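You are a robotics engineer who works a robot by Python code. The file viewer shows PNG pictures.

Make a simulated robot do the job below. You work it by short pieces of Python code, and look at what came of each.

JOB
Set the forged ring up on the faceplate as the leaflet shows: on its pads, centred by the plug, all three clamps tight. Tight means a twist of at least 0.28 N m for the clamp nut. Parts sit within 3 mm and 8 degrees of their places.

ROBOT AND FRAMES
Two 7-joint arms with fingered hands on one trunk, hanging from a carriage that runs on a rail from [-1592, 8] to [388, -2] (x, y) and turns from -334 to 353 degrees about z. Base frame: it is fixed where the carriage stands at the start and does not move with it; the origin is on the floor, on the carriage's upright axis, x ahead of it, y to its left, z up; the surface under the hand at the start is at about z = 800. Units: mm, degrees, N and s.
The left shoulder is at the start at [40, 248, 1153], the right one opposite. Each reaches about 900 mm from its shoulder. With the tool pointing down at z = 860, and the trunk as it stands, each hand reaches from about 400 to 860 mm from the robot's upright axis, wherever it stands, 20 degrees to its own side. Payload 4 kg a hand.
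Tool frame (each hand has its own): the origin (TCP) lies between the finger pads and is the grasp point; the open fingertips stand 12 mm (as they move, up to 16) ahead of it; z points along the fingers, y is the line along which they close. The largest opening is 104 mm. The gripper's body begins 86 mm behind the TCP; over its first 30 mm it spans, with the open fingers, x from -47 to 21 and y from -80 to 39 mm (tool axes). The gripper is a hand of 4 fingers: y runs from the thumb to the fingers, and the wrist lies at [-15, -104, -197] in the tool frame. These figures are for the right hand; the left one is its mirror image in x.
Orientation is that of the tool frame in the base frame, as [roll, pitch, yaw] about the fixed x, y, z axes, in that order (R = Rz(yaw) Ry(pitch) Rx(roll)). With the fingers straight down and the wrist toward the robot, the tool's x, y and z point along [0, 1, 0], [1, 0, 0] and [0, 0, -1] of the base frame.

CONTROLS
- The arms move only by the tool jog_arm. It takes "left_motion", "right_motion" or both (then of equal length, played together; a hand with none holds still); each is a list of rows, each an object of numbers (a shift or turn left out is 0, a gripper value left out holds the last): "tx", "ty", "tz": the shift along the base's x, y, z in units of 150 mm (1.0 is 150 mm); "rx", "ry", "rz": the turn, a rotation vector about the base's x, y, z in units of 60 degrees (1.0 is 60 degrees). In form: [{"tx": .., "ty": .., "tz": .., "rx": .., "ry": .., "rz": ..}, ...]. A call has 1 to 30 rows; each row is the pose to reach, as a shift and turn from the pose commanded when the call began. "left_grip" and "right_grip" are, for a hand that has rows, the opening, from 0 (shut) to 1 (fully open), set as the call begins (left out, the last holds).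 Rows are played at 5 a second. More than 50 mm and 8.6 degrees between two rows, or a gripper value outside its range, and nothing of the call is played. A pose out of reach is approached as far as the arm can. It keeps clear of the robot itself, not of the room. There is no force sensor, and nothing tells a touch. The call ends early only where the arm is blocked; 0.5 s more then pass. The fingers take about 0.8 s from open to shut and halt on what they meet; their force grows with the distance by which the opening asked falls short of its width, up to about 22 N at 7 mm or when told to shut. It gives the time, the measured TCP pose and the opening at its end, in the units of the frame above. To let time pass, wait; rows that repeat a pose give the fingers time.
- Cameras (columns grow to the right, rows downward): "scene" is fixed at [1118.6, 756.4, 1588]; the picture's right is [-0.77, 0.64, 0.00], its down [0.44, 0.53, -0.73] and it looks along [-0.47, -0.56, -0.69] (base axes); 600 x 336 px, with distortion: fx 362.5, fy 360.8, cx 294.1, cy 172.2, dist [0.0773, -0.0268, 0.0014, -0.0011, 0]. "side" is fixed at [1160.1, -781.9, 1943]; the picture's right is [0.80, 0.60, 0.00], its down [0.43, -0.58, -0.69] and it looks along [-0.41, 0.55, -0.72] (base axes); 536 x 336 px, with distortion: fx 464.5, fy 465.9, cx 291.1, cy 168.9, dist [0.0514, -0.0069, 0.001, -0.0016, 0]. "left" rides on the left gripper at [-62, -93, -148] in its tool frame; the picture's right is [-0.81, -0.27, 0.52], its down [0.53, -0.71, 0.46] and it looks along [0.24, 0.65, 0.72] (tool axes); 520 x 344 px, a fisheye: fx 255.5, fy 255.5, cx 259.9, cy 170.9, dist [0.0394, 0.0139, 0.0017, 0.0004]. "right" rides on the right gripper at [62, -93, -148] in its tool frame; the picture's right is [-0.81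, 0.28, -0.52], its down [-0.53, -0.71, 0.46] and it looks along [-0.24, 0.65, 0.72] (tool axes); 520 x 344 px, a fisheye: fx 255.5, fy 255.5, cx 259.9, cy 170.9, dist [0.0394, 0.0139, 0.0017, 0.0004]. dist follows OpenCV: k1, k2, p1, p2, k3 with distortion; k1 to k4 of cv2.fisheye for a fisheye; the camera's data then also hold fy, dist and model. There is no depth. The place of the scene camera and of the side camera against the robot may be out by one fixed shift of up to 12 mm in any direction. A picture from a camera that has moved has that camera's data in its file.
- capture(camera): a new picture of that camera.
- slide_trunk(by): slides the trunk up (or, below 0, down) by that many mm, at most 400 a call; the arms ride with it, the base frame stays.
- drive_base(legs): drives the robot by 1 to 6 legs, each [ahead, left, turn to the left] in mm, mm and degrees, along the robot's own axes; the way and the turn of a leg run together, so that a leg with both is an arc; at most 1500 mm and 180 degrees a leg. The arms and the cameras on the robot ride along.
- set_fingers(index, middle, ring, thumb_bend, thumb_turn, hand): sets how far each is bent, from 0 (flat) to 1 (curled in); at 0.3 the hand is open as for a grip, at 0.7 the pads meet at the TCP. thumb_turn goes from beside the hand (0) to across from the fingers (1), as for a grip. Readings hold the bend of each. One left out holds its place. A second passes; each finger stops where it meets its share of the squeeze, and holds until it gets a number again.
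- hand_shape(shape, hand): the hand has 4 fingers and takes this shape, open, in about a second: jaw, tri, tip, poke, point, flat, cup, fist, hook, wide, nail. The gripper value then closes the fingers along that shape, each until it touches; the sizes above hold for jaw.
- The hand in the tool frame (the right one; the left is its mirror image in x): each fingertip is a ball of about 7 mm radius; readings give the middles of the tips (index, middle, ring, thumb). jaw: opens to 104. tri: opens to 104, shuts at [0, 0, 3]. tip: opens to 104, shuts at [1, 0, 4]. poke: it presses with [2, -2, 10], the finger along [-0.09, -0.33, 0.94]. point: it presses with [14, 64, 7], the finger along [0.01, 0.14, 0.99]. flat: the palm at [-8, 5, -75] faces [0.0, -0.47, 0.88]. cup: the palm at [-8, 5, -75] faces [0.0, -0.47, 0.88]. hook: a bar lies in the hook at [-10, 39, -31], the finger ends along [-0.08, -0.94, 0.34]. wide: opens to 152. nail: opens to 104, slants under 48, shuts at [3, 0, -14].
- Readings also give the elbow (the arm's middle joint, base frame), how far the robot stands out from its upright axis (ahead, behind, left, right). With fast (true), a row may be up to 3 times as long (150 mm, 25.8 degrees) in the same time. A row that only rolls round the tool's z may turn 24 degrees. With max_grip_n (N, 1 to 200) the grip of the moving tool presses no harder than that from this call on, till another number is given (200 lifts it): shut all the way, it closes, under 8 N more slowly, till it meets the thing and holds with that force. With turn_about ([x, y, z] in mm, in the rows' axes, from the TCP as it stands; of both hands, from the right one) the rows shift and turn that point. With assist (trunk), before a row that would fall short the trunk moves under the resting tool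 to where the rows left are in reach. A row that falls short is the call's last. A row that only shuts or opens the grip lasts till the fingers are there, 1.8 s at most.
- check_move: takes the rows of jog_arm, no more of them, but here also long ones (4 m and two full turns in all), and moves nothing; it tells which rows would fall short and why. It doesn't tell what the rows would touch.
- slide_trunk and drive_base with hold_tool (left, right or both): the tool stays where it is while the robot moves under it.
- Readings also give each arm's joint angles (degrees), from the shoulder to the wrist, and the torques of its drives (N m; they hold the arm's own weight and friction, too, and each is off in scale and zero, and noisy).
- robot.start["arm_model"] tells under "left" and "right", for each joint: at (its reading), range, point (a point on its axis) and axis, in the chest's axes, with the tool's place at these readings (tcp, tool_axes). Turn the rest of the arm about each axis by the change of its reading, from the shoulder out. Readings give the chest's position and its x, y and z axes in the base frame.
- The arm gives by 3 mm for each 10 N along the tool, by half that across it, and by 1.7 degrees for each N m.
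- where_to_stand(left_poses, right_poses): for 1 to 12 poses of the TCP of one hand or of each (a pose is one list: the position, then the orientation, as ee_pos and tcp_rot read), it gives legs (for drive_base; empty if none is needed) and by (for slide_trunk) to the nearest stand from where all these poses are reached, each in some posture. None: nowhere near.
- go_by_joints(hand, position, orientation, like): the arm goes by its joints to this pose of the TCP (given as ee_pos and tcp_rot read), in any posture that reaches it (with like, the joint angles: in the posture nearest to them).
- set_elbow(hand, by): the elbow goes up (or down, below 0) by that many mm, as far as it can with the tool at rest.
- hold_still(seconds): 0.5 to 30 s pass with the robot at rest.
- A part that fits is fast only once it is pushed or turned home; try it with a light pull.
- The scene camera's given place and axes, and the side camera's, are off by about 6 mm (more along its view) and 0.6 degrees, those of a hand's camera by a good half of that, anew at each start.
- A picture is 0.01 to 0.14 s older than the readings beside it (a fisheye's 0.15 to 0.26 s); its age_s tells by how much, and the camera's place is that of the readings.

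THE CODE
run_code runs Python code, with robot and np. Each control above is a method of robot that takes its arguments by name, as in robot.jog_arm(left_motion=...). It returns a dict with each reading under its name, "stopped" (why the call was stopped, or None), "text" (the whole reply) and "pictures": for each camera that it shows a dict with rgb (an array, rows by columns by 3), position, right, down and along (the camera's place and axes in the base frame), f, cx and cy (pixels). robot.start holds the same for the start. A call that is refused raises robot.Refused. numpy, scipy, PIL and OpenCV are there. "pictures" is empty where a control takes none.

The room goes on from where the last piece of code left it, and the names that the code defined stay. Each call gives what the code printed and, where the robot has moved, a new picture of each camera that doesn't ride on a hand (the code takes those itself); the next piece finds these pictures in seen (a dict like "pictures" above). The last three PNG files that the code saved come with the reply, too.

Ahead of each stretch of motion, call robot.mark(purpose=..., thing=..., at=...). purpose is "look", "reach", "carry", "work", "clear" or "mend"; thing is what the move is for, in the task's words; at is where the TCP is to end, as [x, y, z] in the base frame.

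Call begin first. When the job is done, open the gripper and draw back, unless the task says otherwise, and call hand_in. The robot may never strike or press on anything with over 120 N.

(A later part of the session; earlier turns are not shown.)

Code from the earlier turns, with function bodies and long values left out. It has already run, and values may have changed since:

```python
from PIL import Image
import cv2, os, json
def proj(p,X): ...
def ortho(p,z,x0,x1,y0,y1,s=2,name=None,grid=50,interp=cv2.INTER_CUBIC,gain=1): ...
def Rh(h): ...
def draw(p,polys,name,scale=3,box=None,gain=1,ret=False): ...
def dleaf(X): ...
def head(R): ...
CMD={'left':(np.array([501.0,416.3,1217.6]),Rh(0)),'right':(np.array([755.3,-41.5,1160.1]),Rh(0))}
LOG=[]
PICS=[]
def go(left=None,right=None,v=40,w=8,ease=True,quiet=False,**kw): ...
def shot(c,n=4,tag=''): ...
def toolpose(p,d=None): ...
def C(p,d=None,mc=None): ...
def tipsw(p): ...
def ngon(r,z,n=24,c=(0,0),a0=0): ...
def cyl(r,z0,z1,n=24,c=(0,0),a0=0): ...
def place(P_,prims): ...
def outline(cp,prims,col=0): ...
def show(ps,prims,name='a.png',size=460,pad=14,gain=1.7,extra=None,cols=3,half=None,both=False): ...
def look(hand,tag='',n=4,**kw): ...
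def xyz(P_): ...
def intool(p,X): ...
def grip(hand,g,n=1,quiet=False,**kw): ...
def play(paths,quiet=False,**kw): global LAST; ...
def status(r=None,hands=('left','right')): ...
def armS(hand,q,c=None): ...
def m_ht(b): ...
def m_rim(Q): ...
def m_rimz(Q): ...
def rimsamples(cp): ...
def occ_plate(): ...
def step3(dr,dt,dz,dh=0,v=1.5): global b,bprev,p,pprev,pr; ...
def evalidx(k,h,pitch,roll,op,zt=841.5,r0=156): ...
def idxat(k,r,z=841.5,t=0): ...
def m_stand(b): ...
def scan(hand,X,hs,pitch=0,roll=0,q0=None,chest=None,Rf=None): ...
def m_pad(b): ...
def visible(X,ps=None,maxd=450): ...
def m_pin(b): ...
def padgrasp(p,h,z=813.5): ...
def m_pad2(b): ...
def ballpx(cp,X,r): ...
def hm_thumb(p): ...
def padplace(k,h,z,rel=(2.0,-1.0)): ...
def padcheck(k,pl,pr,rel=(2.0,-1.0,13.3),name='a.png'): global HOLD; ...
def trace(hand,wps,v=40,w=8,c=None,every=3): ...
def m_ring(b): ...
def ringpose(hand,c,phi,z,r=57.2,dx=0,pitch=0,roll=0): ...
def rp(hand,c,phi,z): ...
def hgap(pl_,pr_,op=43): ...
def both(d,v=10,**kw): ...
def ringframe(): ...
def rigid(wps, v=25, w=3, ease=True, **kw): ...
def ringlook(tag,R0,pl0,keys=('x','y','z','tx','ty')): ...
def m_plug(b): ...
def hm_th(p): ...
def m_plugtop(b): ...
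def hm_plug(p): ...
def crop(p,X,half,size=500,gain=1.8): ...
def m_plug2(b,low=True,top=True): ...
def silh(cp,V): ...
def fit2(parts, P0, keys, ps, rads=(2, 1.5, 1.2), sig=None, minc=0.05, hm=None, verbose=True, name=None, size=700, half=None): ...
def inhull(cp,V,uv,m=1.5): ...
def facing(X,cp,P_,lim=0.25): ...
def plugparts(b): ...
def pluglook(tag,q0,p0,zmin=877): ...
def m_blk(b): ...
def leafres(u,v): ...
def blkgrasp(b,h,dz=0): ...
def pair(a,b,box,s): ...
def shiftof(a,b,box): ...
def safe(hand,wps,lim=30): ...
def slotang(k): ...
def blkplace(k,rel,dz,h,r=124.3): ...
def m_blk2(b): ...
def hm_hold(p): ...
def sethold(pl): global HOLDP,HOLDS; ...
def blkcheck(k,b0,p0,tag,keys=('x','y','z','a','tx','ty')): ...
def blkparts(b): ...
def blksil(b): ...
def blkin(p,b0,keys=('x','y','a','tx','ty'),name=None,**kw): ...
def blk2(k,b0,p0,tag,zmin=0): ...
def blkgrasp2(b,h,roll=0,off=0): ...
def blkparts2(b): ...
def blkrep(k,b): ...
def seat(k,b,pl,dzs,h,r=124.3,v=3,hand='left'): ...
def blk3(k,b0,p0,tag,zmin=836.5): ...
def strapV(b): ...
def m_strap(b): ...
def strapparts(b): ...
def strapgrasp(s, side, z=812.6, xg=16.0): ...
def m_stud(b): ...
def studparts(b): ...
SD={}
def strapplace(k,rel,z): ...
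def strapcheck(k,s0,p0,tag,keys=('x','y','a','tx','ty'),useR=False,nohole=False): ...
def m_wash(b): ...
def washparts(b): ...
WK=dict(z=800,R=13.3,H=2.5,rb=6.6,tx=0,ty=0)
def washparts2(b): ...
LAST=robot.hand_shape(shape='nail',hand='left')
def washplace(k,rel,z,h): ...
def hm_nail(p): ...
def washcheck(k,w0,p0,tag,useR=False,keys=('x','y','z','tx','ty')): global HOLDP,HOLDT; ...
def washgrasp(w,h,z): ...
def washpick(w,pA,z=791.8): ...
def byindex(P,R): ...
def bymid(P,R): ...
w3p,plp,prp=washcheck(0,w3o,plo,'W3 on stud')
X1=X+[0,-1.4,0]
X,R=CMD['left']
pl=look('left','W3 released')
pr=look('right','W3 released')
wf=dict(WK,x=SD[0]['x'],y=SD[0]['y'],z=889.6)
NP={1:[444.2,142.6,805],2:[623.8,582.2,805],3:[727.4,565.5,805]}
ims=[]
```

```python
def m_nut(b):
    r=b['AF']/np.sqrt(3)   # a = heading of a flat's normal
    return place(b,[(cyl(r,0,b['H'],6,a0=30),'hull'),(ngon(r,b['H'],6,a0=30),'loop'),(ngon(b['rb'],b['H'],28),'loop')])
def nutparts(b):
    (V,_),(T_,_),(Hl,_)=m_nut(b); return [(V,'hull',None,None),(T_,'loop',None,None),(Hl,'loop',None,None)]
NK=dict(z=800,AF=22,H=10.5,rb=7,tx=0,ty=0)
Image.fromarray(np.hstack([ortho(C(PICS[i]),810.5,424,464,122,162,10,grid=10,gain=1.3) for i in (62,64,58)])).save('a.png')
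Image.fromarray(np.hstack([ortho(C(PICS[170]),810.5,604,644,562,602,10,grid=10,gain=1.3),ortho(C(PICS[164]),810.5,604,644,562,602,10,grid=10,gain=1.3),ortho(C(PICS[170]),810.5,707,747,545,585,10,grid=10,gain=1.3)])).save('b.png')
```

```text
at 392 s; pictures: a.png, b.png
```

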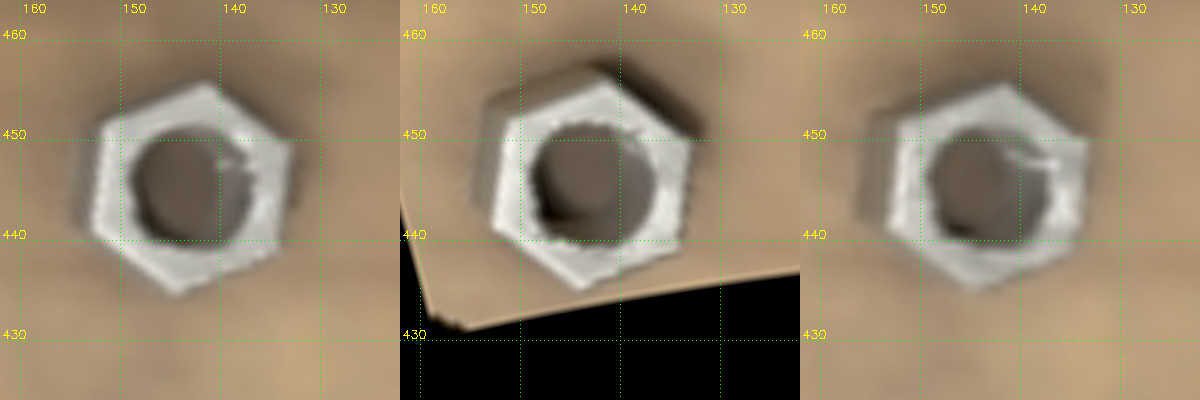

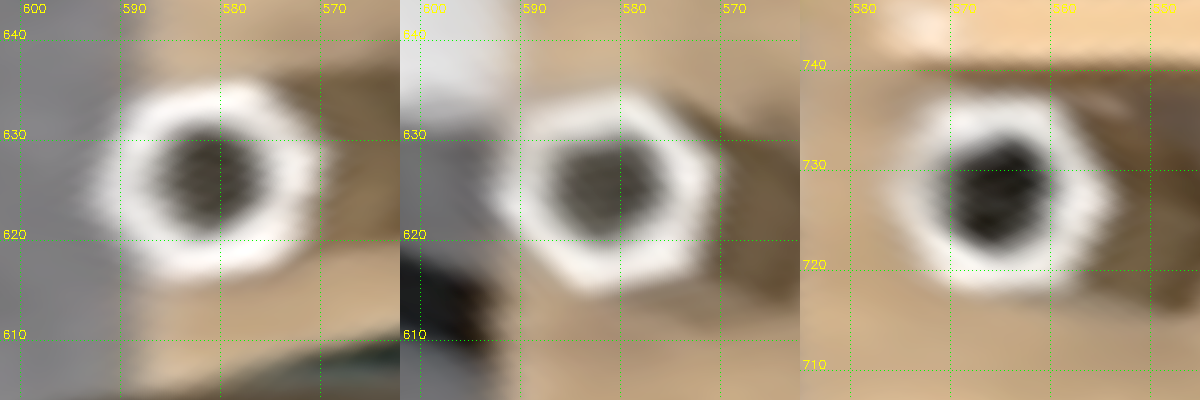

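```python
NK=dict(z=800,AF=18.4,H=10.6,rb=6.1,tx=0,ty=0)
N1=fit2(nutparts,dict(NK,x=445.2,y=142.9,a=22),['x','y','a','AF','H','rb'],[PICS[i] for i in (64,103,62,58,91,15,25)],rads=(2,1.5,1.2),name='a.png',size=370,sig=dict(H=1))
print(N1)
NK.update(AF=N1['AF'],H=N1['H'],rb=N1['rb'])
N2=fit2(nutparts,dict(NK,x=625.8,y=581.3,a=12),['x','y','a','H'],[PICS[i] for i in (170,169,164,165,162)],rads=(2,1.5,1.2),name='b.png',size=300,sig=dict(H=1))
N3=fit2(nutparts,dict(NK,x=727.8,y=565.0,a=-2),['x','y','a','H'],[PICS[i] for i in (170,169,164,165,162)],rads=(2,1.5,1.2),name='c.png',size=300,sig=dict(H=1))
```

```text
x=445.10(0.02) y=142.24(0.03) a=22.08(0.36) AF=18.62(0.04) H=8.42(0.08) rb=6.41(0.04) n 1057 rms 0.73
{'z': 800, 'AF': 18.619431659818822, 'H': 8.41931494116152, 'rb': 6.406439872266784, 'tx': 0, 'ty': 0, 'x': 445.10208803204983, 'y': 142.24458542821927, 'a': 22.084937040991115}
x=625.73(0.07) y=582.36(0.17) a=12.14(1.24) H=9.89(0.14) n 437 rms 0.92
x=729.24(0.10) y=566.25(0.16) a=-4.75(1.68) H=7.00(0.13) n 387 rms 1.07
at 392 s; pictures: a.png, b.png, c.png
```

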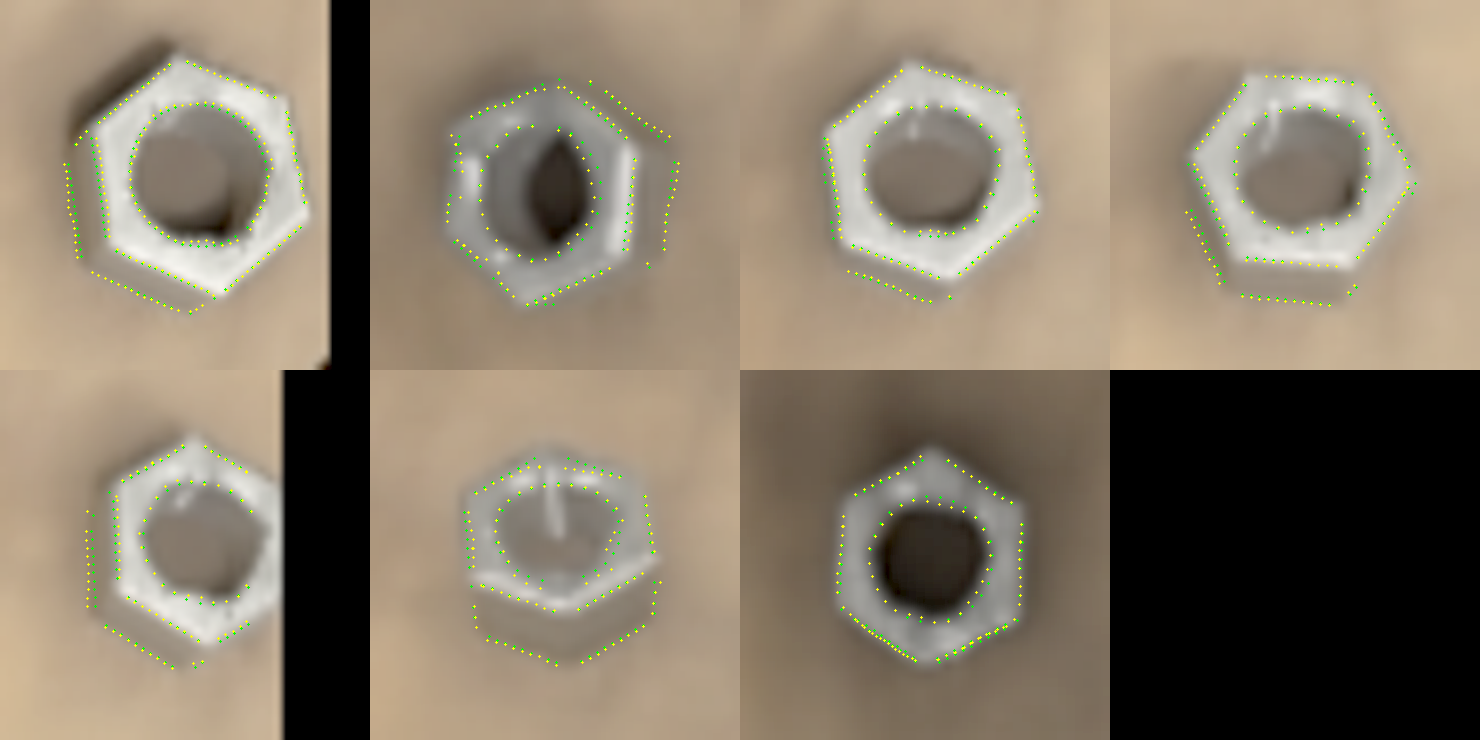

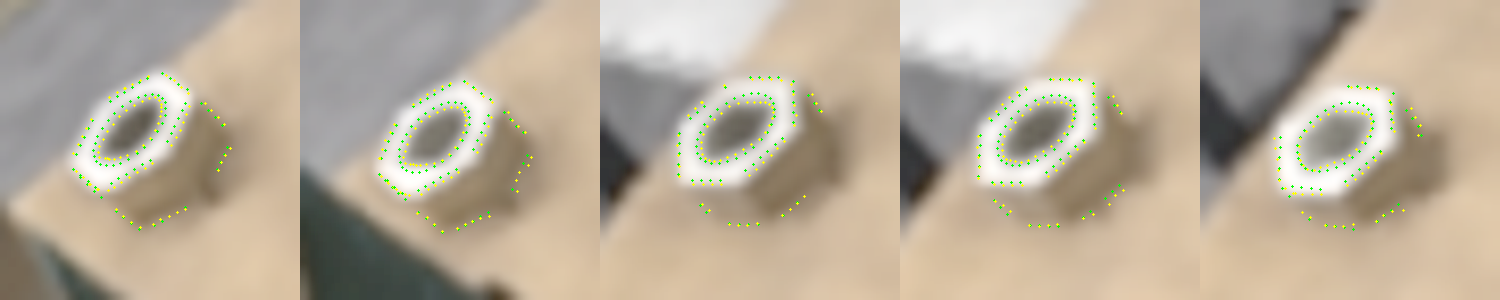

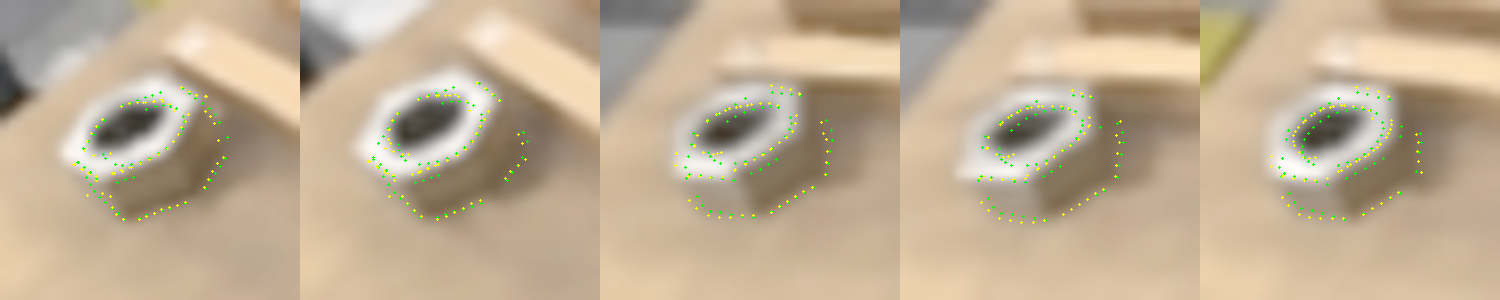

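```python
NK=dict(z=800,AF=18.5,H=10.2,rb=6.3,tx=0,ty=0)
N1=fit2(nutparts,dict(NK,x=445.2,y=142.9,a=22),['x','y','a'],[PICS[i] for i in (64,103,62,58,91,15,25)],rads=(1.5,1.2))
N2=fit2(nutparts,dict(NK,x=625.8,y=581.3,a=12),['x','y','a'],[PICS[i] for i in (170,169,164,165,162)],rads=(1.5,1.2))
N3=fit2(nutparts,dict(NK,x=727.8,y=565.0,a=-2),['x','y','a'],[PICS[i] for i in (170,169,164,165,162)],rads=(1.5,1.2))
print(list(LAST.keys()))
seen_=set()
for L in LOG:
    r=L['r']
    if 'left' in L['moved']:
        t=np.array(r['left_fingertips']); o=r[[k for k in r if k.startswith('left') and 'open' in k][0]]
        if t[1][2]>-5 and t[2][2]<-10 and o<45:
            key=round(o)
            if key not in seen_: seen_.add(key); print(o,t[[0,1,3]].tolist())
for k,X in (('n1',[445.1,142.3,811]),(1,[613.6,107.1,905]),(2,[613,-44,905]),(0,[745.4,31.6,905])):
    o=scan('left',X,range(-220,141,20)); print(k,[h for h in sorted(o) if o[h][0]])
print(robot.start['arm_model']['left'])
```

```text
x=445.26(0.02) y=142.74(0.02) a=22.10(0.42) n 995 rms 0.92
x=625.72(0.07) y=582.12(0.09) a=12.38(1.24) n 443 rms 0.92
x=727.88(0.08) y=566.15(0.09) a=3.12(1.42) n 404 rms 0.93
['stopped', 'text', 'time_s', 'left_ee_pos', 'left_tcp_rot', 'left_opening', 'left_shape', 'left_bend', 'left_fingertips', 'left_joint angles', 'left_joint torques', 'left_elbow', 'right_ee_pos', 'right_tcp_rot', 'right_opening', 'right_shape', 'right_bend', 'right_fingertips', 'right_joint angles', 'right_joint torques', 'right_elbow', "left joints allow a turn about the tool's z of", 'trunk travel left (down, up)', 'robot x, y, heading', 'stands out', 'chest position', 'chest axes', 'pictures']
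40.0 [[-8.5, 27.9, 4.1], [8.8, 28.2, 4.0], [0.4, -28.0, 2.9]]
34.8 [[-8.0, 23.1, 4.0], [8.5, 23.7, 3.9], [0.1, -24.1, 3.5]]
24.7 [[-8.1, 18.9, 3.9], [9.2, 18.6, 3.0], [-0.6, -17.1, 2.1]]
1.7 [[-8.6, 4.1, 3.0], [11.6, -0.4, -1.2], [-0.1, 2.0, -1.5]]
0.0 [[-8.5, 3.0, 4.3], [8.2, 1.8, 1.0], [-1.1, 3.0, -0.8]]
15.3 [[-6.6, -5.4, -0.4], [9.5, -7.0, -2.4], [4.9, -33.1, 3.1]]
11.1 [[-4.7, -10.0, -1.7], [10.2, -7.8, -4.0], [4.9, -33.1, 3.1]]
39.0 [[-8.2, 28.3, 4.9], [7.2, 28.4, 4.8], [0.3, -29.7, 3.8]]
44.1 [[-9.0, 28.8, 3.7], [8.9, 29.2, 3.5], [0.3, -29.2, 3.1]]
16.6 [[-8.0, 12.2, 3.6], [8.7, 14.6, 4.0], [0.0, -19.4, 3.5]]
16.5 [[-9.4, 12.0, 4.1], [9.4, 14.6, 3.8], [0.4, -18.8, 2.9]]
43.4 [[-8.8, 28.6, 3.8], [8.6, 28.9, 3.3], [0.1, -30.4, 3.0]]
31.7 [[-8.0, 21.9, 4.1], [9.1, 20.3, 4.2], [0.9, -24.4, 3.1]]
27.7 [[-8.0, 21.9, 4.1], [9.1, 20.3, 4.2], [0.2, -23.3, 2.6]]
27.4 [[-8.0, 21.9, 4.1], [8.8, 21.9, 4.1], [0.8, -22.6, 3.5]]
33.9 [[-9.1, 22.9, 4.3], [9.1, 23.9, 4.2], [-0.7, -24.1, 2.8]]
30.2 [[-9.6, 21.8, 3.0], [7.8, 22.3, 3.9], [0.2, -25.9, 2.6]]
31.0 [[-9.3, 21.5, 4.3], [9.7, 23.1, 4.2], [0.8, -25.2, 3.5]]
42.0 [[-8.6, 28.1, 4.3], [9.1, 28.4, 4.3], [-0.9, -28.7, 1.7]]
25.5 [[-8.1, 20.6, 4.2], [8.1, 20.5, 4.1], [0.1, -19.9, 3.1]]
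24.3 [[-8.3, 19.8, 4.4], [7.6, 19.4, 4.1], [-0.5, -19.2, 2.9]]
n1 [-220, -200, -180, -160, -140, -120, -100, -80, -60, -40, -20, 0, 20, 40, 60, 80]
1 [-220, -200, -180, -160, -140, -120, -100, -80, -60, -40, -20, 0, 20, 40, 60, 80]
2 [-220, -200, -180, -160, -140, -120, -100, -80, -60, -40, -20, 0, 20, 40, 60, 80, 100]
0 [-100, -80, -60, -40, -20, 0, 20, 40, 60, 80]
{'at': [-18.1, 73.67, 55.78, 131.39, 82.76, -95.75, 27.47], 'range': [[-66.0, 170.0], [-23.0, 147.0], [-147.0, 147.0], [2.0, 144.0], [-164.0, 164.0], [-115.0, 115.0], [-172.0, 172.0]], 'point': [[40.0, 176.5, 0.0], [40.0, 248.3, 0.0], [31.5, 341.7, -26.0], [35.7, 566.8, -68.9], [122.0, 541.9, 5.5], [275.8, 432.0, 151.7], [309.0, 431.9, 107.8]], 'axis': [[0.0, -1.0, 0.0], [0.9505, 0.0, -0.3107], [0.0874, -0.9596, 0.2673], [0.6183, -0.1582, -0.7699], [-0.6438, 0.4601, -0.6115], [-0.3694, -0.8866, -0.2782], [-0.6024, 0.0004, 0.7982]], 'slides': [False, False, False, False, False, False, False], 'tcp': [380.4, 416.9, -45.5], 'tool_axes': [[0.0013, 1.0, 0.0004], [1.0, -0.0013, 0.0007], [0.0007, 0.0004, -1.0]]}
at 392 s; pictures: none, as the robot has not moved
```

```python
for k,X in ((1,[613.6,107.1,905]),(2,[613,-44,905]),(0,[745.4,31.6,905])):
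    o=scan('left',X,range(-200,101,30))
    print(k)
    for h in sorted(o):
        if o[h][0]:
            S,r=armS('left',o[h][1],np.array(LAST['chest position'])); print('  ',h,np.round(o[h][1]),'leaf %.0f'%(dleaf(S)-r).min())
for L in LOG[-8:]: print(L['r']['left_joint torques'],L['r']['left_tcp_rot'],L['r']["left joints allow a turn about the tool's z of"])
print(LAST['text'])
```

```text
1
   -200 [  75.   16.  -93.   66.   99. -110. -147.] leaf 293
   -170 [  71.   21.  -85.   67.  105. -102. -123.] leaf 323
   -140 [ 67.  30. -80.  75. 109. -88. -99.] leaf 345
   -110 [ 65.  40. -79.  88. 106. -69. -72.] leaf 346
   -80 [ 63.  48. -81. 101.  92. -50. -36.] leaf 322
   -50 [ 58.  51. -78. 111.  59. -48.  12.] leaf 280
   -20 [ 52.  47. -74. 117.  33. -65.  53.] leaf 228
   10 [ 48.  39. -72. 116.  21. -88.  80.] leaf 180
   40 [  47.   28.  -69.  109.   17. -110.  102.] leaf 157
   70 [  87.   19. -111.   97.   66. -101.  151.] leaf 171
2
   -200 [  75.  -13.  -93.   34.   99. -111. -150.] leaf 177
   -170 [  72.   -3.  -86.   44.  105. -101. -121.] leaf 219
   -140 [ 69.   9. -82.  61. 106. -84. -92.] leaf 261
   -110 [ 67.  20. -82.  78. 100. -65. -61.] leaf 260
   -80 [ 66.  27. -84.  92.  80. -50. -19.] leaf 227
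   -50 [ 60.  28. -81. 102.  47. -56.  27.] leaf 179
   -20 [ 55.  22. -78. 104.  26. -75.  60.] leaf 132
   10 [ 52.  13. -77. 100.  16. -96.  84.] leaf 109
   40 [  57.    4.  -80.   88.   23. -111.  112.] leaf 110
   70 [  81.   -5. -106.   73.   68. -105.  150.] leaf 151
   100 [  78.  -11. -102.   56.   78. -112.  168.] leaf 169
0
   -110 [ 70.   5. -71.  32. 102. -81. -90.] leaf 255
   -80 [ 66.  20. -73.  61.  94. -60. -50.] leaf 323
   -50 [ 64.  26. -76.  77.  68. -50.  -2.] leaf 312
   -20 [ 60.  24. -74.  84.  39. -61.  42.] leaf 267
   10 [ 59.  17. -72.  82.  25. -79.  72.] leaf 232
   40 [ 59.   7. -70.  70.  19. -96.  94.] leaf 212
   70 [  61.   -6.  -65.   50.   18. -107.  114.] leaf 180
[18.43, 3.0, 3.39, 2.43, -0.67, 0.16, 0.3] [-179.8, -0.1, 139.9] [50.0, -10.0]
[18.7, 3.03, 3.37, 2.14, -0.64, 0.29, 0.18] [-179.8, 0.0, 139.8] [50.0, -10.0]
[20.04, 2.07, 4.07, 2.34, -0.82, 0.34, 0.23] [-179.8, -0.1, 139.9] [60.0, -20.0]
[17.96, -0.1, 7.55, 3.56, -0.86, 0.69, 0.24] [179.8, 0.2, 79.8] [100.0, -100.0]
[18.9, 0.42, 7.04, 3.13, -0.75, 0.64, 0.22] [179.8, 0.1, 79.8] [100.0, -100.0]
[18.4, -0.5, 7.26, 3.0, -0.82, 0.56, 0.23] [179.8, 0.2, 79.8] [100.0, -100.0]
[18.21, -0.98, 7.18, 3.21, -0.72, 0.62, 0.22] [179.8, 0.2, 79.8] [100.0, -100.0]
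[18.49, -0.2, 7.37, 3.37, -0.69, 0.59, 0.26] [179.8, 0.1, 79.8] [100.0, -100.0]
time_s: 392.1
left_ee_pos: [747.3, 35.2, 886.4]
left_tcp_rot: [179.8, 0.1, 79.8]
left_opening: 34.7
left_shape: nail
left_bend: [0.68, 0.93, 0.95, 0.47, 1.0]
left_fingertips: [[-1.8, 24.3, -13.1], [8.9, -3.6, -48.3], [25.3, -7.4, -55.9], [-1.7, -26.3, -14.9]]
left_joint angles: [58.1, 22.7, -73.8, 82.9, 31.9, -64.3, 53.1]
left_joint torques: [18.49, -0.2, 7.37, 3.37, -0.69, 0.59, 0.26]
left_elbow: [425.9, 346.4, 1103.6]
right_ee_pos: [735.6, -139.0, 897.6]
right_tcp_rot: [136.9, 24.0, 175.4]
right_opening: 40.7
right_shape: tri
right_bend: [0.54, 0.54, 0.95, 0.55, 1.0]
right_fingertips: [[9.0, 28.3, 4.0], [-8.4, 27.3, 3.3], [-24.6, -6.7, -55.6], [-0.1, -29.6, 2.9]]
right_joint angles: [81.2, 33.0, -131.2, 57.5, 33.9, 63.8, 23.0]
right_joint torques: [27.35, 0.59, 4.87, -3.11, 0.85, 0.82, 0.04]
right_elbow: [441.5, -407.4, 1198.9]
left joints allow a turn about the tool's z of: [100.0, -100.0]
trunk travel left (down, up): [-384.0, 379.0]
robot x, y, heading: [121.1, -1.1, 0.0]
stands out: [690.0, 94.0, 423.0, 484.0]
chest position: [119.5, -0.0, 1262.4]
chest axes: [[1.0, 0.0, 0.0], [0.0, 1.0, 0.0], [0.0, 0.0, 1.0]]
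at 392 s; pictures: none, as the robot has not moved
```

```python
TC=np.array([0.0,-0.4,0])   # grip centre in the tool (tri)
def nutgrasp(n,h,z): R=Rh(h); return np.array([n['x'],n['y'],z])-R@TC,R
X,R=CMD['left']
Gh=nutgrasp(N1,-98,845)
wps=[(X+[0,0,22],R,12),(np.array([700,60,922.]),Rh(-22),30),(np.array([520,135,915.]),Rh(-78),40),(Gh[0]+[8,0,20],Rh(-96),35),(Gh[0],Gh[1],20)]
print(safe('left',wps)); trace('left',wps)
robot.mark(purpose='reach',thing='first clamp nut',at=[float(v) for v in nutgrasp(N1,-98,811)[0]])
go(left=wps)
LAST=robot.hand_shape(shape='tri',hand='left'); status(hands=['left'])
pl=look('left','over N1')
n1=fit2(nutparts,N1,['x','y','a'],[pl],hm=hm_th,rads=(2,1.5,1.2),name='a.png',size=500); print(intool(pl,xyz(n1)))
Image.fromarray(draw(C(pl),[],None,2,(0,0,520,344),1.6,True)).save('b.png')
```

```text
145.58652616957755
0 True [748.  35. 898.] h -10 [ 59.  23. -73.  83.  33. -65.  53.] elb [ 430.  346. 1110.] leaf arm 254 hand 224
3 True [698.  61. 922.] h -23 [ 58.  34. -73.  98.  40. -63.  43.] elb [ 407.  406. 1121.] leaf arm 260 hand 203
6 True [625.  91. 919.] h -45 [ 57.  48. -75. 111.  55. -53.  19.] elb [ 365.  468. 1138.] leaf arm 270 hand 198
9 True [552. 122. 916.] h -68 [ 57.  59. -77. 119.  74. -48. -12.] elb [ 326.  510. 1161.] leaf arm 289 hand 175
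12 True [476. 140. 882.] h -90 [ 53.  64. -81. 123.  87. -48. -41.] elb [ 297.  527. 1164.] leaf arm 286 hand 148
t 395.9 left [444.2 142.  845.3] h -98.3 open 34.5 err [-1.   -0.35  0.3 ] [-0.14 -0.28 -0.3 ] 
     q [50.5, 63.8, -85.1, 122.0, 87.5, -46.4, -51.4] elb [297.6, 525.2, 1155.8] chest [120.2, -0.3, 1261.8] 
     tips [[-1.8, 24.3, -13.1], [8.8, -4.0, -46.4], [24.3, -7.7, -54.9], [-1.7, -26.3, -14.9]] turn [190.0, -140.0]
t 396.8 left [444.3 142.  845.4] h -98.3 open 95.5 err [-0.9  -0.35  0.4 ] [-0.14 -0.28 -0.3 ] 
     q [50.5, 63.8, -85.1, 122.0, 87.5, -46.4, -51.4] elb [297.6, 525.2, 1155.8] chest [120.2, -0.3, 1261.8] 
     tips [[-8.0, 57.8, 3.3], [9.4, 52.5, 3.8], [24.3, -7.7, -54.9], [-0.8, -58.7, 2.0]] turn None
pic 238 tex 149 edges 8 rms 0.54 tool [444.16 141.63 844.59] -cmd [-1.04 -0.72 -0.41] sd [0.05 0.05 0.08] rot [-0.03 -0.24 -0.19]
x=444.40(0.07) y=143.12(0.08) a=21.16(1.17) n 139 rms 0.89
[-0.16 -1.52 44.59]
at 397 s; pictures: scene, side, a.png, b.png
```

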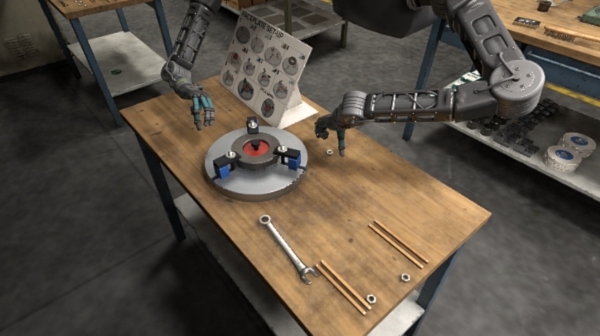

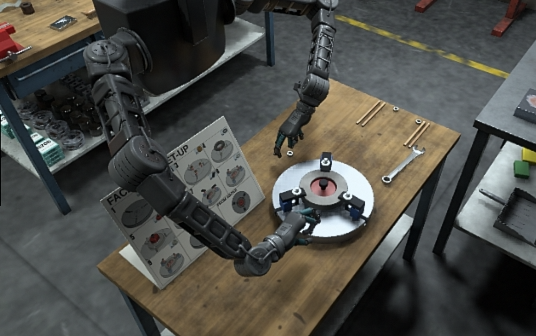

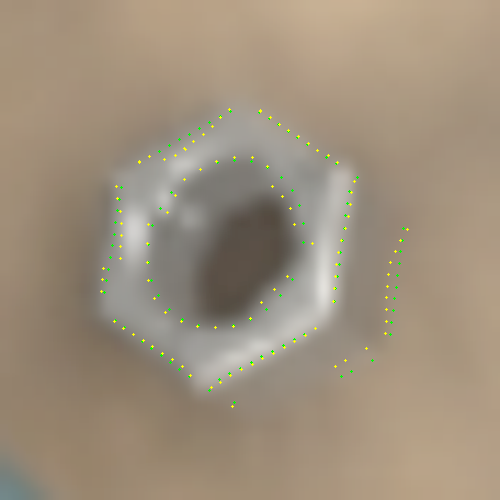

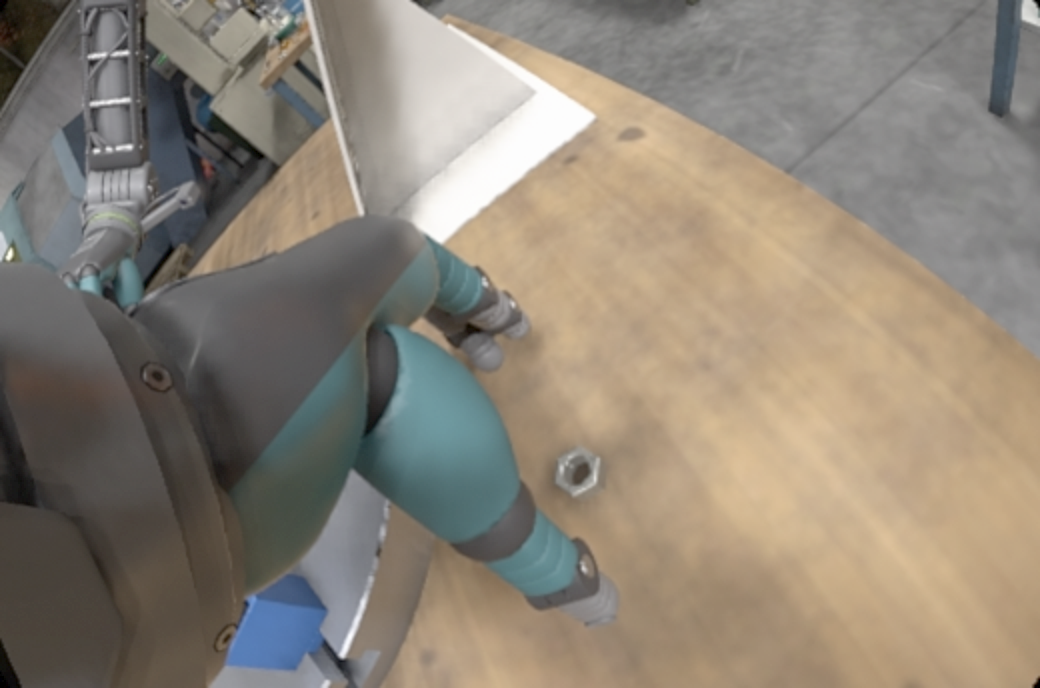

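```python
X,R=CMD['left']; e=intool(pl,xyz(n1))-np.array([0.2,-0.4,0]); Xg=X+R[:,0]*e[0]+R[:,1]*e[1]; Xg[2]=811.3
go(left=[(Xg+[0,0,10],R,8),(Xg,R,4)],left_grip=0.31,max_grip_n=7)
pl=look('left','N1 around'); print(tipsw(pl))
n1=fit2(nutparts,n1,['x','y','a'],[pl],hm=hm_th,rads=(2,1.5,1.2),name='a.png',size=600,half=32); print(intool(pl,xyz(n1)))
```

```text
t 399.3 left [445.7 144.3 811. ] h -98.2 open 33.1 err [ 0.7  0.8 -0.3] [-0.04 -0.3  -0.2 ] 
     q [47.7, 61.7, -86.2, 118.0, 86.3, -43.9, -54.1] elb [297.2, 518.2, 1141.2] chest [120.2, -0.2, 1261.9] 
     tips [[-9.1, 22.6, 3.7], [9.2, 22.7, 3.8], [24.3, -7.7, -54.9], [-1.2, -23.8, 2.9]] turn [190.0, -180.0]
pic 239 tex 135 edges 8 rms 0.56 tool [444.37 143.06 811.94] -cmd [-0.63 -0.44  0.64] sd [0.04 0.06 0.07] rot [ 0.03 -0.22 -0.2 ]
[[432.16 121.99 808.18]
 [450.26 119.28 808.15]
 [469.32 147.18 866.94]
 [446.59 166.79 809.06]]
x=444.87(0.07) y=142.70(0.08) a=20.60(1.17) n 124 rms 0.91
[ 0.49  0.3  11.94]
at 399 s; pictures: scene, side, a.png
```

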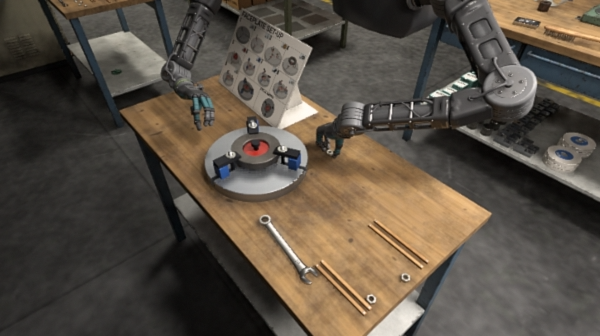

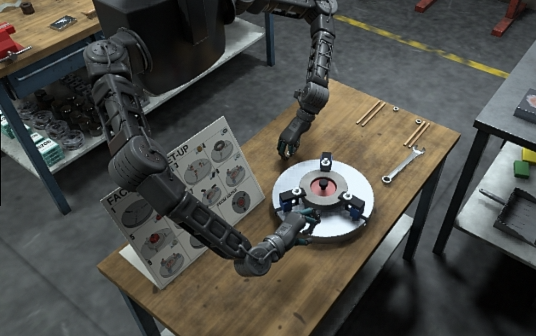

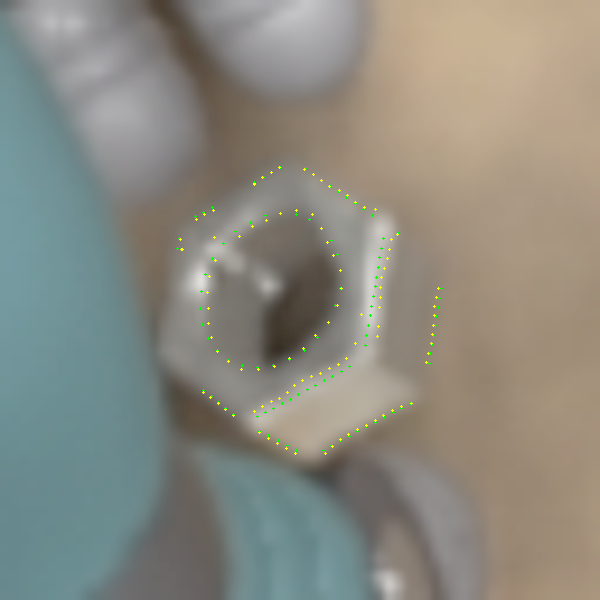

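```python
X,R=CMD['left']; Xg=X+[0,0,-0.9]
play({'left':[(Xg,R)]*3},left_grip=0,max_grip_n=8)
plg=look('left','N1 gripped'); print(tipsw(plg))
ng=fit2(nutparts,n1,['x','y','a'],[plg],hm=hm_th,rads=(2,1.5,1.2),name='a.png',size=600,half=32); print(intool(plg,xyz(ng)))
```

```text
t 400.5 left [444.3 143.  813. ] h -98.2 open 18.0 err [-0.7 -0.5  2.6] [-0.04 -0.3  -0.2 ] 
     q [47.7, 61.8, -86.1, 118.0, 86.3, -44.0, -54.2] elb [297.2, 518.2, 1141.2] chest [120.2, -0.2, 1261.8] 
     tips [[-8.9, 12.5, 4.6], [9.1, 8.6, 4.1], [24.3, -7.7, -54.9], [0.1, -21.9, 2.9]] turn [190.0, -180.0]
pic 240 tex 140 edges 8 rms 0.55 tool [444.29 143.8  811.93] -cmd [-0.71  0.3   1.53] sd [0.04 0.05 0.07] rot [ 0.15 -0.23 -0.16]
[[433.73 132.7  807.26]
 [452.1  134.01 807.83]
 [469.22 147.84 866.94]
 [447.51 165.47 809.1 ]]
x=446.02(0.11) y=143.04(0.11) a=17.53(1.55) n 76 rms 1.15
[ 1.78  0.54 11.93]
at 400 s; pictures: scene, side, a.png
```

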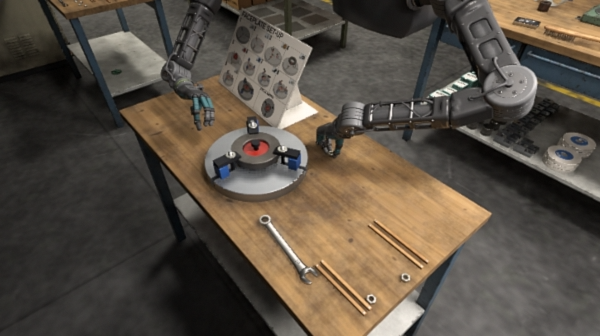

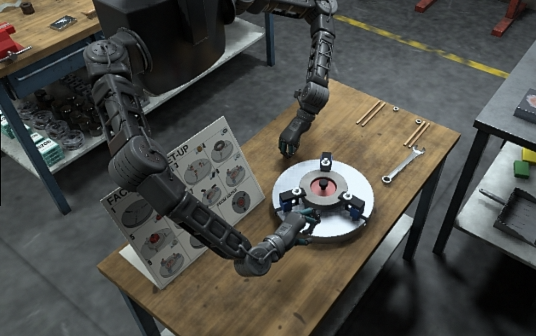

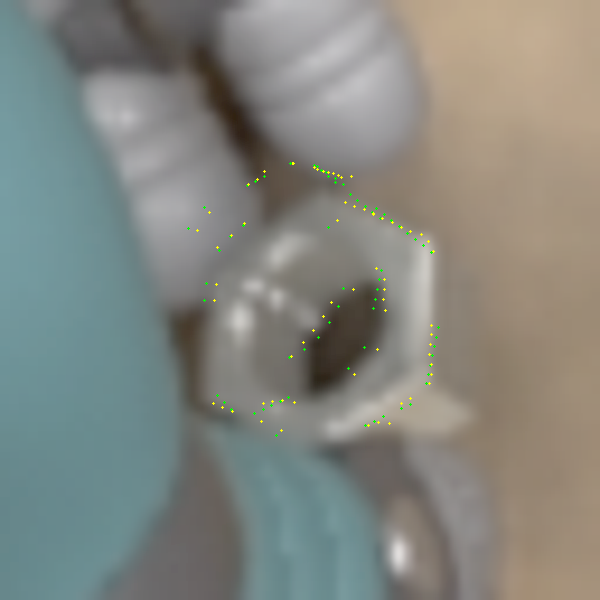

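```python
robot.mark(purpose='carry',thing='first clamp nut',at=[613.6,107.1,918.0])
go(left=[(Xg+[0,0,22],R,8)])
pl=look('left','N1 lifted')
def hm_tri(p):
    if p['cam']!='left': return hm_hold(p)
    m=hm_th(p); cp=C(p); X,R=toolpose(p)
    for i in (0,1):
        for s in (0,0.5,1): cv2.fillPoly(m,[ballpx(cp,X+R@(p['tips'][i]+np.array([0,8,-12])*s),6.6)],1)
    return m
def nutin(p,rel,a): # nut from its place in the tool
    X,R=toolpose(p); t=X+R@np.array(rel); return dict(NK,x=t[0],y=t[1],z=t[2],a=head(R)+a)
best=[]
for y0 in (-6,-4,-2):
    n=fit2(nutparts,nutin(pl,[0,y0,11.9],0),['x','y','a'],[pl],hm=hm_tri,rads=(3,2,1.5,1.2)); print(intool(pl,xyz(n))); best.append(n)
show([pl],m_nut(best[0]),'a.png',both=True,cols=2,size=600,half=32)
```

```text
t 402.2 left [445.8 144.4 832.4] h -98.2 open 10.0 err [0.8 0.9 0. ] [-0.14 -0.28 -0.2 ] 
     q [48.9, 63.2, -84.9, 120.5, 87.1, -45.6, -52.9] elb [293.9, 523.3, 1148.7] chest [120.2, -0.3, 1261.8] 
     tips [[-8.9, 6.3, 3.4], [8.4, 7.9, 4.2], [24.8, -6.6, -64.7], [0.8, -19.4, 2.7]] turn [190.0, -180.0]
pic 241 tex 151 edges 8 rms 0.52 tool [444.65 143.8  832.36] -cmd [-0.36  0.29 -0.04] sd [0.04 0.05 0.07] rot [ 0.   -0.23 -0.2 ]
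x=446.57(0.11) y=149.62(0.22) a=-79.12(2.25) n 40 rms 1.07
[ 1.02 -6.03 11.9 ]
x=447.20(0.13) y=148.56(0.18) a=-92.72(2.24) n 39 rms 1.07
[ 1.8  -5.07 11.91]
x=444.94(0.13) y=143.97(0.13) a=-110.63(2.32) n 37 rms 0.87
[ 0.22 -0.21 11.9 ]
at 402 s; pictures: scene, side, a.png
```

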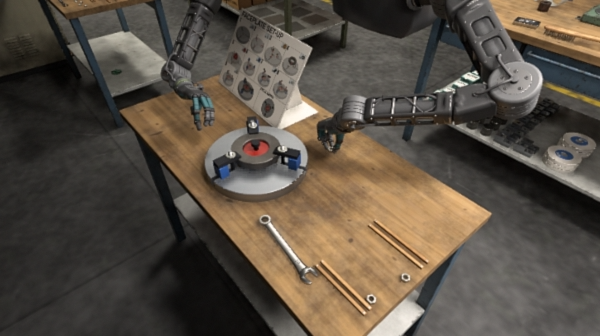

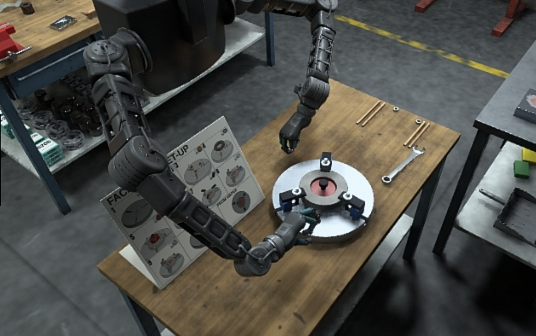

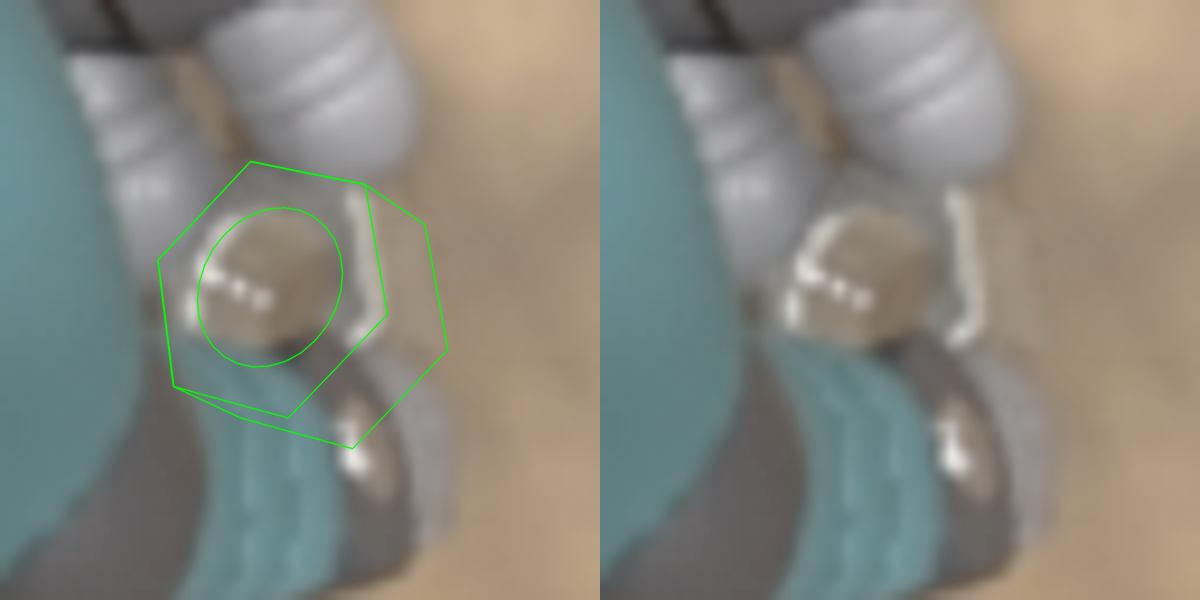

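```python
pl2=look('left','N1 lifted',n=12)
res=[]
for a0 in (5,20,30):
  for y0 in (-6,-4):
    n=fit2(nutparts,nutin(pl2,[0.5,y0,11.9],a0),['x','y','z','a','tx','ty'],[pl2],hm=hm_tri,rads=(3,2,1.5,1.2),sig=dict(z=1,tx=8,ty=8),minc=0.04); print('   ',intool(pl2,xyz(n))); res.append(n)
cp=C(pl2); c=np.round(proj(cp,np.array([xyz(res[0])+[0,0,5]]))[0]).astype(int)
ims=[draw(cp,outline(cp,m_nut(n)),None,8,(c[0]-28,c[1]-28,c[0]+28,c[1]+28),1.5,True) for n in res[1:]]+[draw(cp,[],None,8,(c[0]-28,c[1]-28,c[0]+28,c[1]+28),1.2,True)]
Image.fromarray(np.vstack([np.hstack(ims[:3]),np.hstack(ims[3:])])).save('a.png')
ps=shot('scene',8); pd=shot('side',8)
Image.fromarray(np.hstack([crop(ps,xyz(res[0]),14,600,1.5),crop(pd,xyz(res[0]),14,600,1.5)])).save('b.png')
```

```text
pic 242 tex 151 edges 8 rms 0.53 tool [444.65 143.8  832.36] -cmd [-0.36  0.3  -0.04] sd [0.04 0.05 0.07] rot [ 0.   -0.24 -0.2 ]
x=446.54(0.36) y=147.54(0.86) z=819.73(1.33) a=-84.68(2.35) tx=-9.85(2.20) ty=2.30(1.19) n 42 rms 0.78
    [ 1.29 -3.97 12.64]
x=446.89(0.35) y=148.62(0.94) z=819.87(1.30) a=-77.63(2.19) tx=2.65(2.03) ty=-2.80(1.20) n 41 rms 0.71
    [ 1.48 -5.08 12.51]
x=446.54(0.37) y=148.07(1.02) z=820.19(1.34) a=-83.22(2.08) tx=-5.20(2.55) ty=0.18(1.47) n 46 rms 0.88
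    [ 1.21 -4.49 12.18]
x=446.07(0.37) y=145.86(0.92) z=819.78(1.22) a=-79.59(2.07) tx=-7.94(2.20) ty=0.87(1.55) n 37 rms 0.61
    [ 1.07 -2.24 12.59]
x=446.49(0.37) y=148.51(1.03) z=820.77(1.38) a=-81.78(2.14) tx=-5.13(2.59) ty=0.01(1.40) n 44 rms 0.86
    [ 1.11 -4.92 11.6 ]
x=447.03(0.37) y=149.52(0.94) z=820.12(1.33) a=-74.85(2.02) tx=5.09(2.14) ty=-3.03(1.25) n 42 rms 0.73
    [ 1.49 -5.99 12.26]
at 402 s; pictures: a.png, b.png
```

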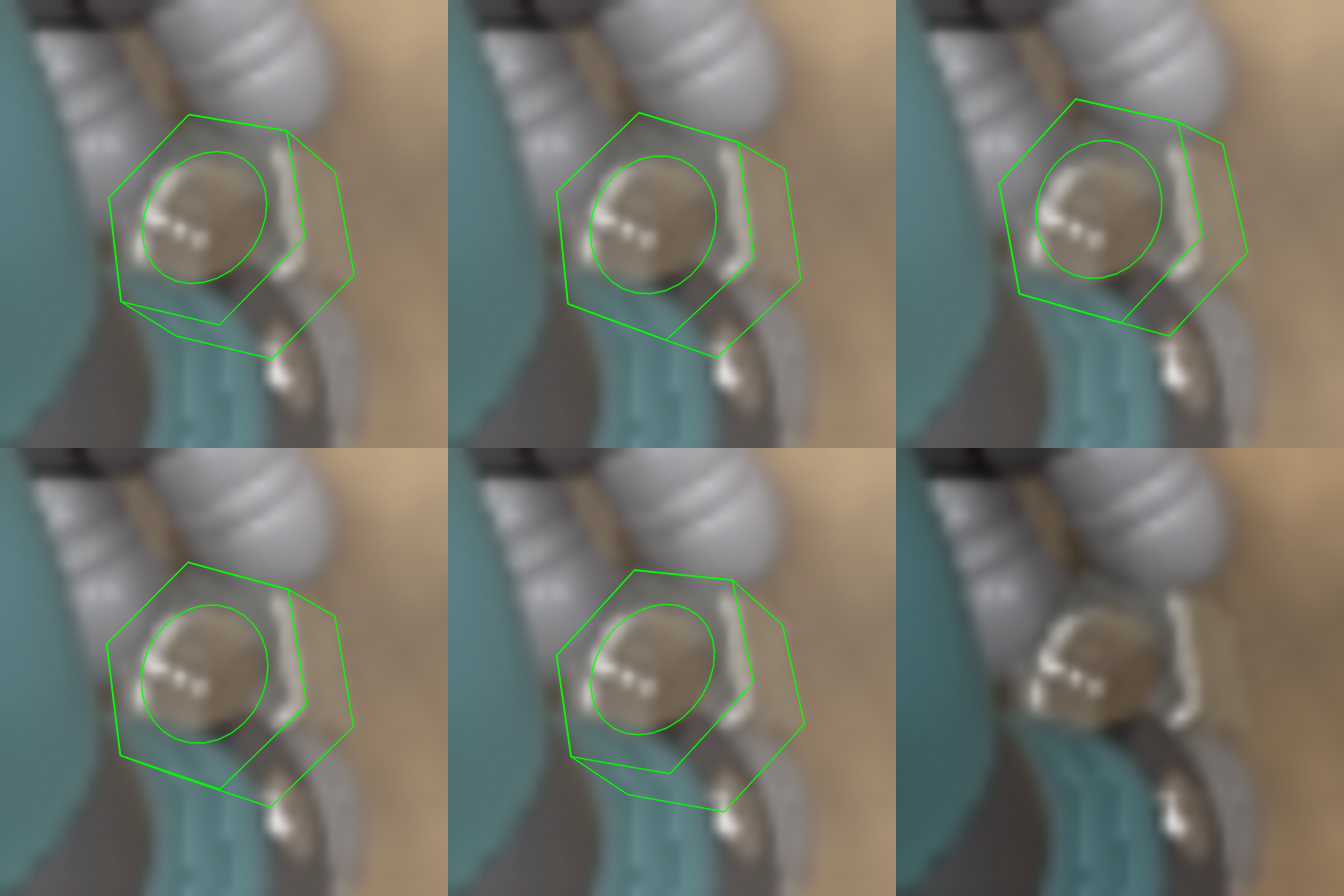

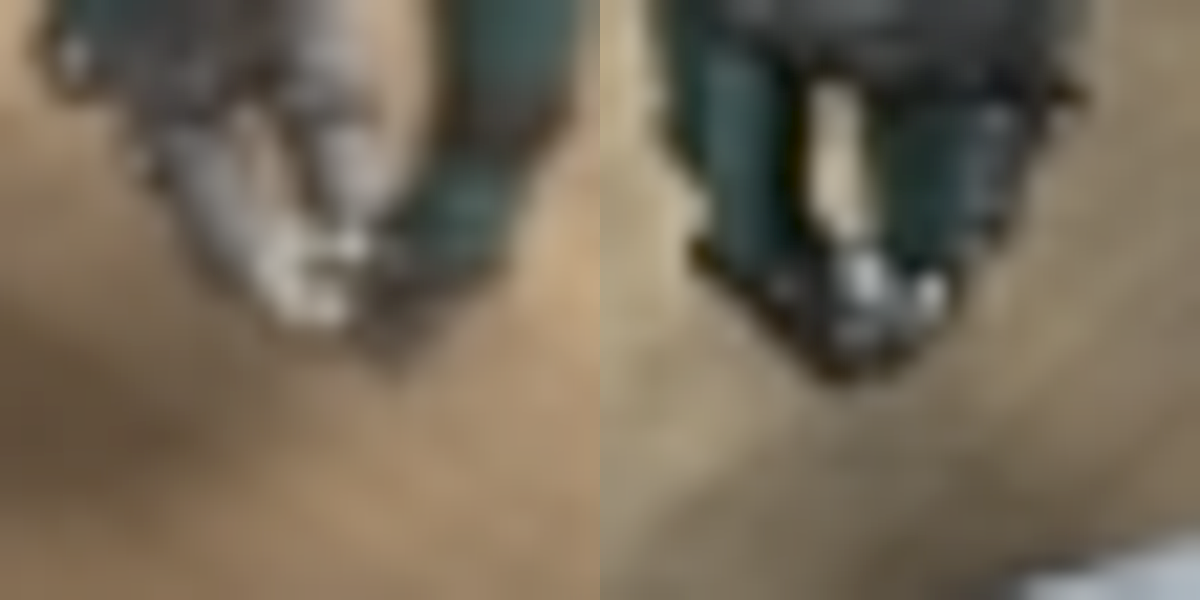

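```python
relN=np.array([1.2,-5.0,12.2])
def nutplace(k,rel,z,h): R=Rh(h) if np.isscalar(h) else h; return np.array([SD[k]['x'],SD[k]['y'],z])-R@np.array(rel),R
T=nutplace(2,relN,916,30)
wps=[(np.array([462,130,900.]),Rh(-80),25),(np.array([530,70,942.]),Rh(-35),30),(T[0]+[-10,12,12],Rh(20),25),(T[0],T[1],8)]
print(safe('left',wps)); trace('left',wps)
robot.mark(purpose='carry',thing='first clamp nut',at=[float(v) for v in nutplace(2,relN,906,30)[0]])
go(left=wps)
pl=look('left','N1 over stud',n=8); pr=look('right','N1 over stud',n=8); sethold(pl)
n=nutin(pl,relN,20)
show([pl,pr],m_nut(n)+m_stud(dict(SD[2],z0=79)),'a.png',both=True,cols=2,size=700)
```

```text
86.88820520092186
0 True [451. 139. 856.] h -92 [ 50.  65. -84. 124.  84. -45. -42.] elb [ 290.  528. 1158.] leaf arm 274 hand 146
3 True [475. 118. 908.] h -71 [ 53.  65. -80. 131.  66. -45.  -6.] elb [ 294.  529. 1167.] leaf arm 257 hand 134
6 True [511.  86. 930.] h -47 [ 52.  57. -76. 133.  44. -57.  31.] elb [ 325.  502. 1142.] leaf arm 216 hand 144
9 True [546.  49. 942.] h -24 [ 52.  42. -74. 128.  30. -77.  58.] elb [ 369.  445. 1107.] leaf arm 163 hand 95
12 True [580.   6. 941.] h 0 [ 52.  26. -74. 117.  21. -96.  77.] elb [ 405.  361. 1080.] leaf arm 119 hand 101
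15 True [610. -33. 938.] h 22 [  52.   11.  -73.  100.   16. -108.   91.] elb [ 423.  278. 1071.] leaf arm 118 hand 110
t 406.8 left [617.  -41.9 928.8] h 29.7 open 9.0 err [-0.96  0.68  0.6 ] [-0.05  0.09 -0.3 ] 
     q [51.5, 6.1, -72.4, 94.3, 13.9, -110.4, 96.2] elb [422.0, 253.0, 1067.2] chest [120.9, -0.4, 1262.3] 
     tips [[-8.3, 6.4, 4.3], [9.6, 8.1, 4.9], [25.2, -3.5, -65.9], [0.8, -19.4, 2.7]] turn [260.0, -70.0]
pic 245 tex 78 edges 76 rms 0.73 tool [617.87 -41.94 927.44] -cmd [-0.09  0.64 -0.76] sd [0.12 0.12 0.1 ] rot [-0.04  0.04 -0.15]
pic 246 tex 29 edges 118 rms 0.97 tool [ 733.52 -137.61  898.97] -cmd [-1.48  0.39  0.97] sd [0.17 0.14 0.08] rot [-0.01  0.11 -0.02]
at 407 s; pictures: scene, side, a.png
```

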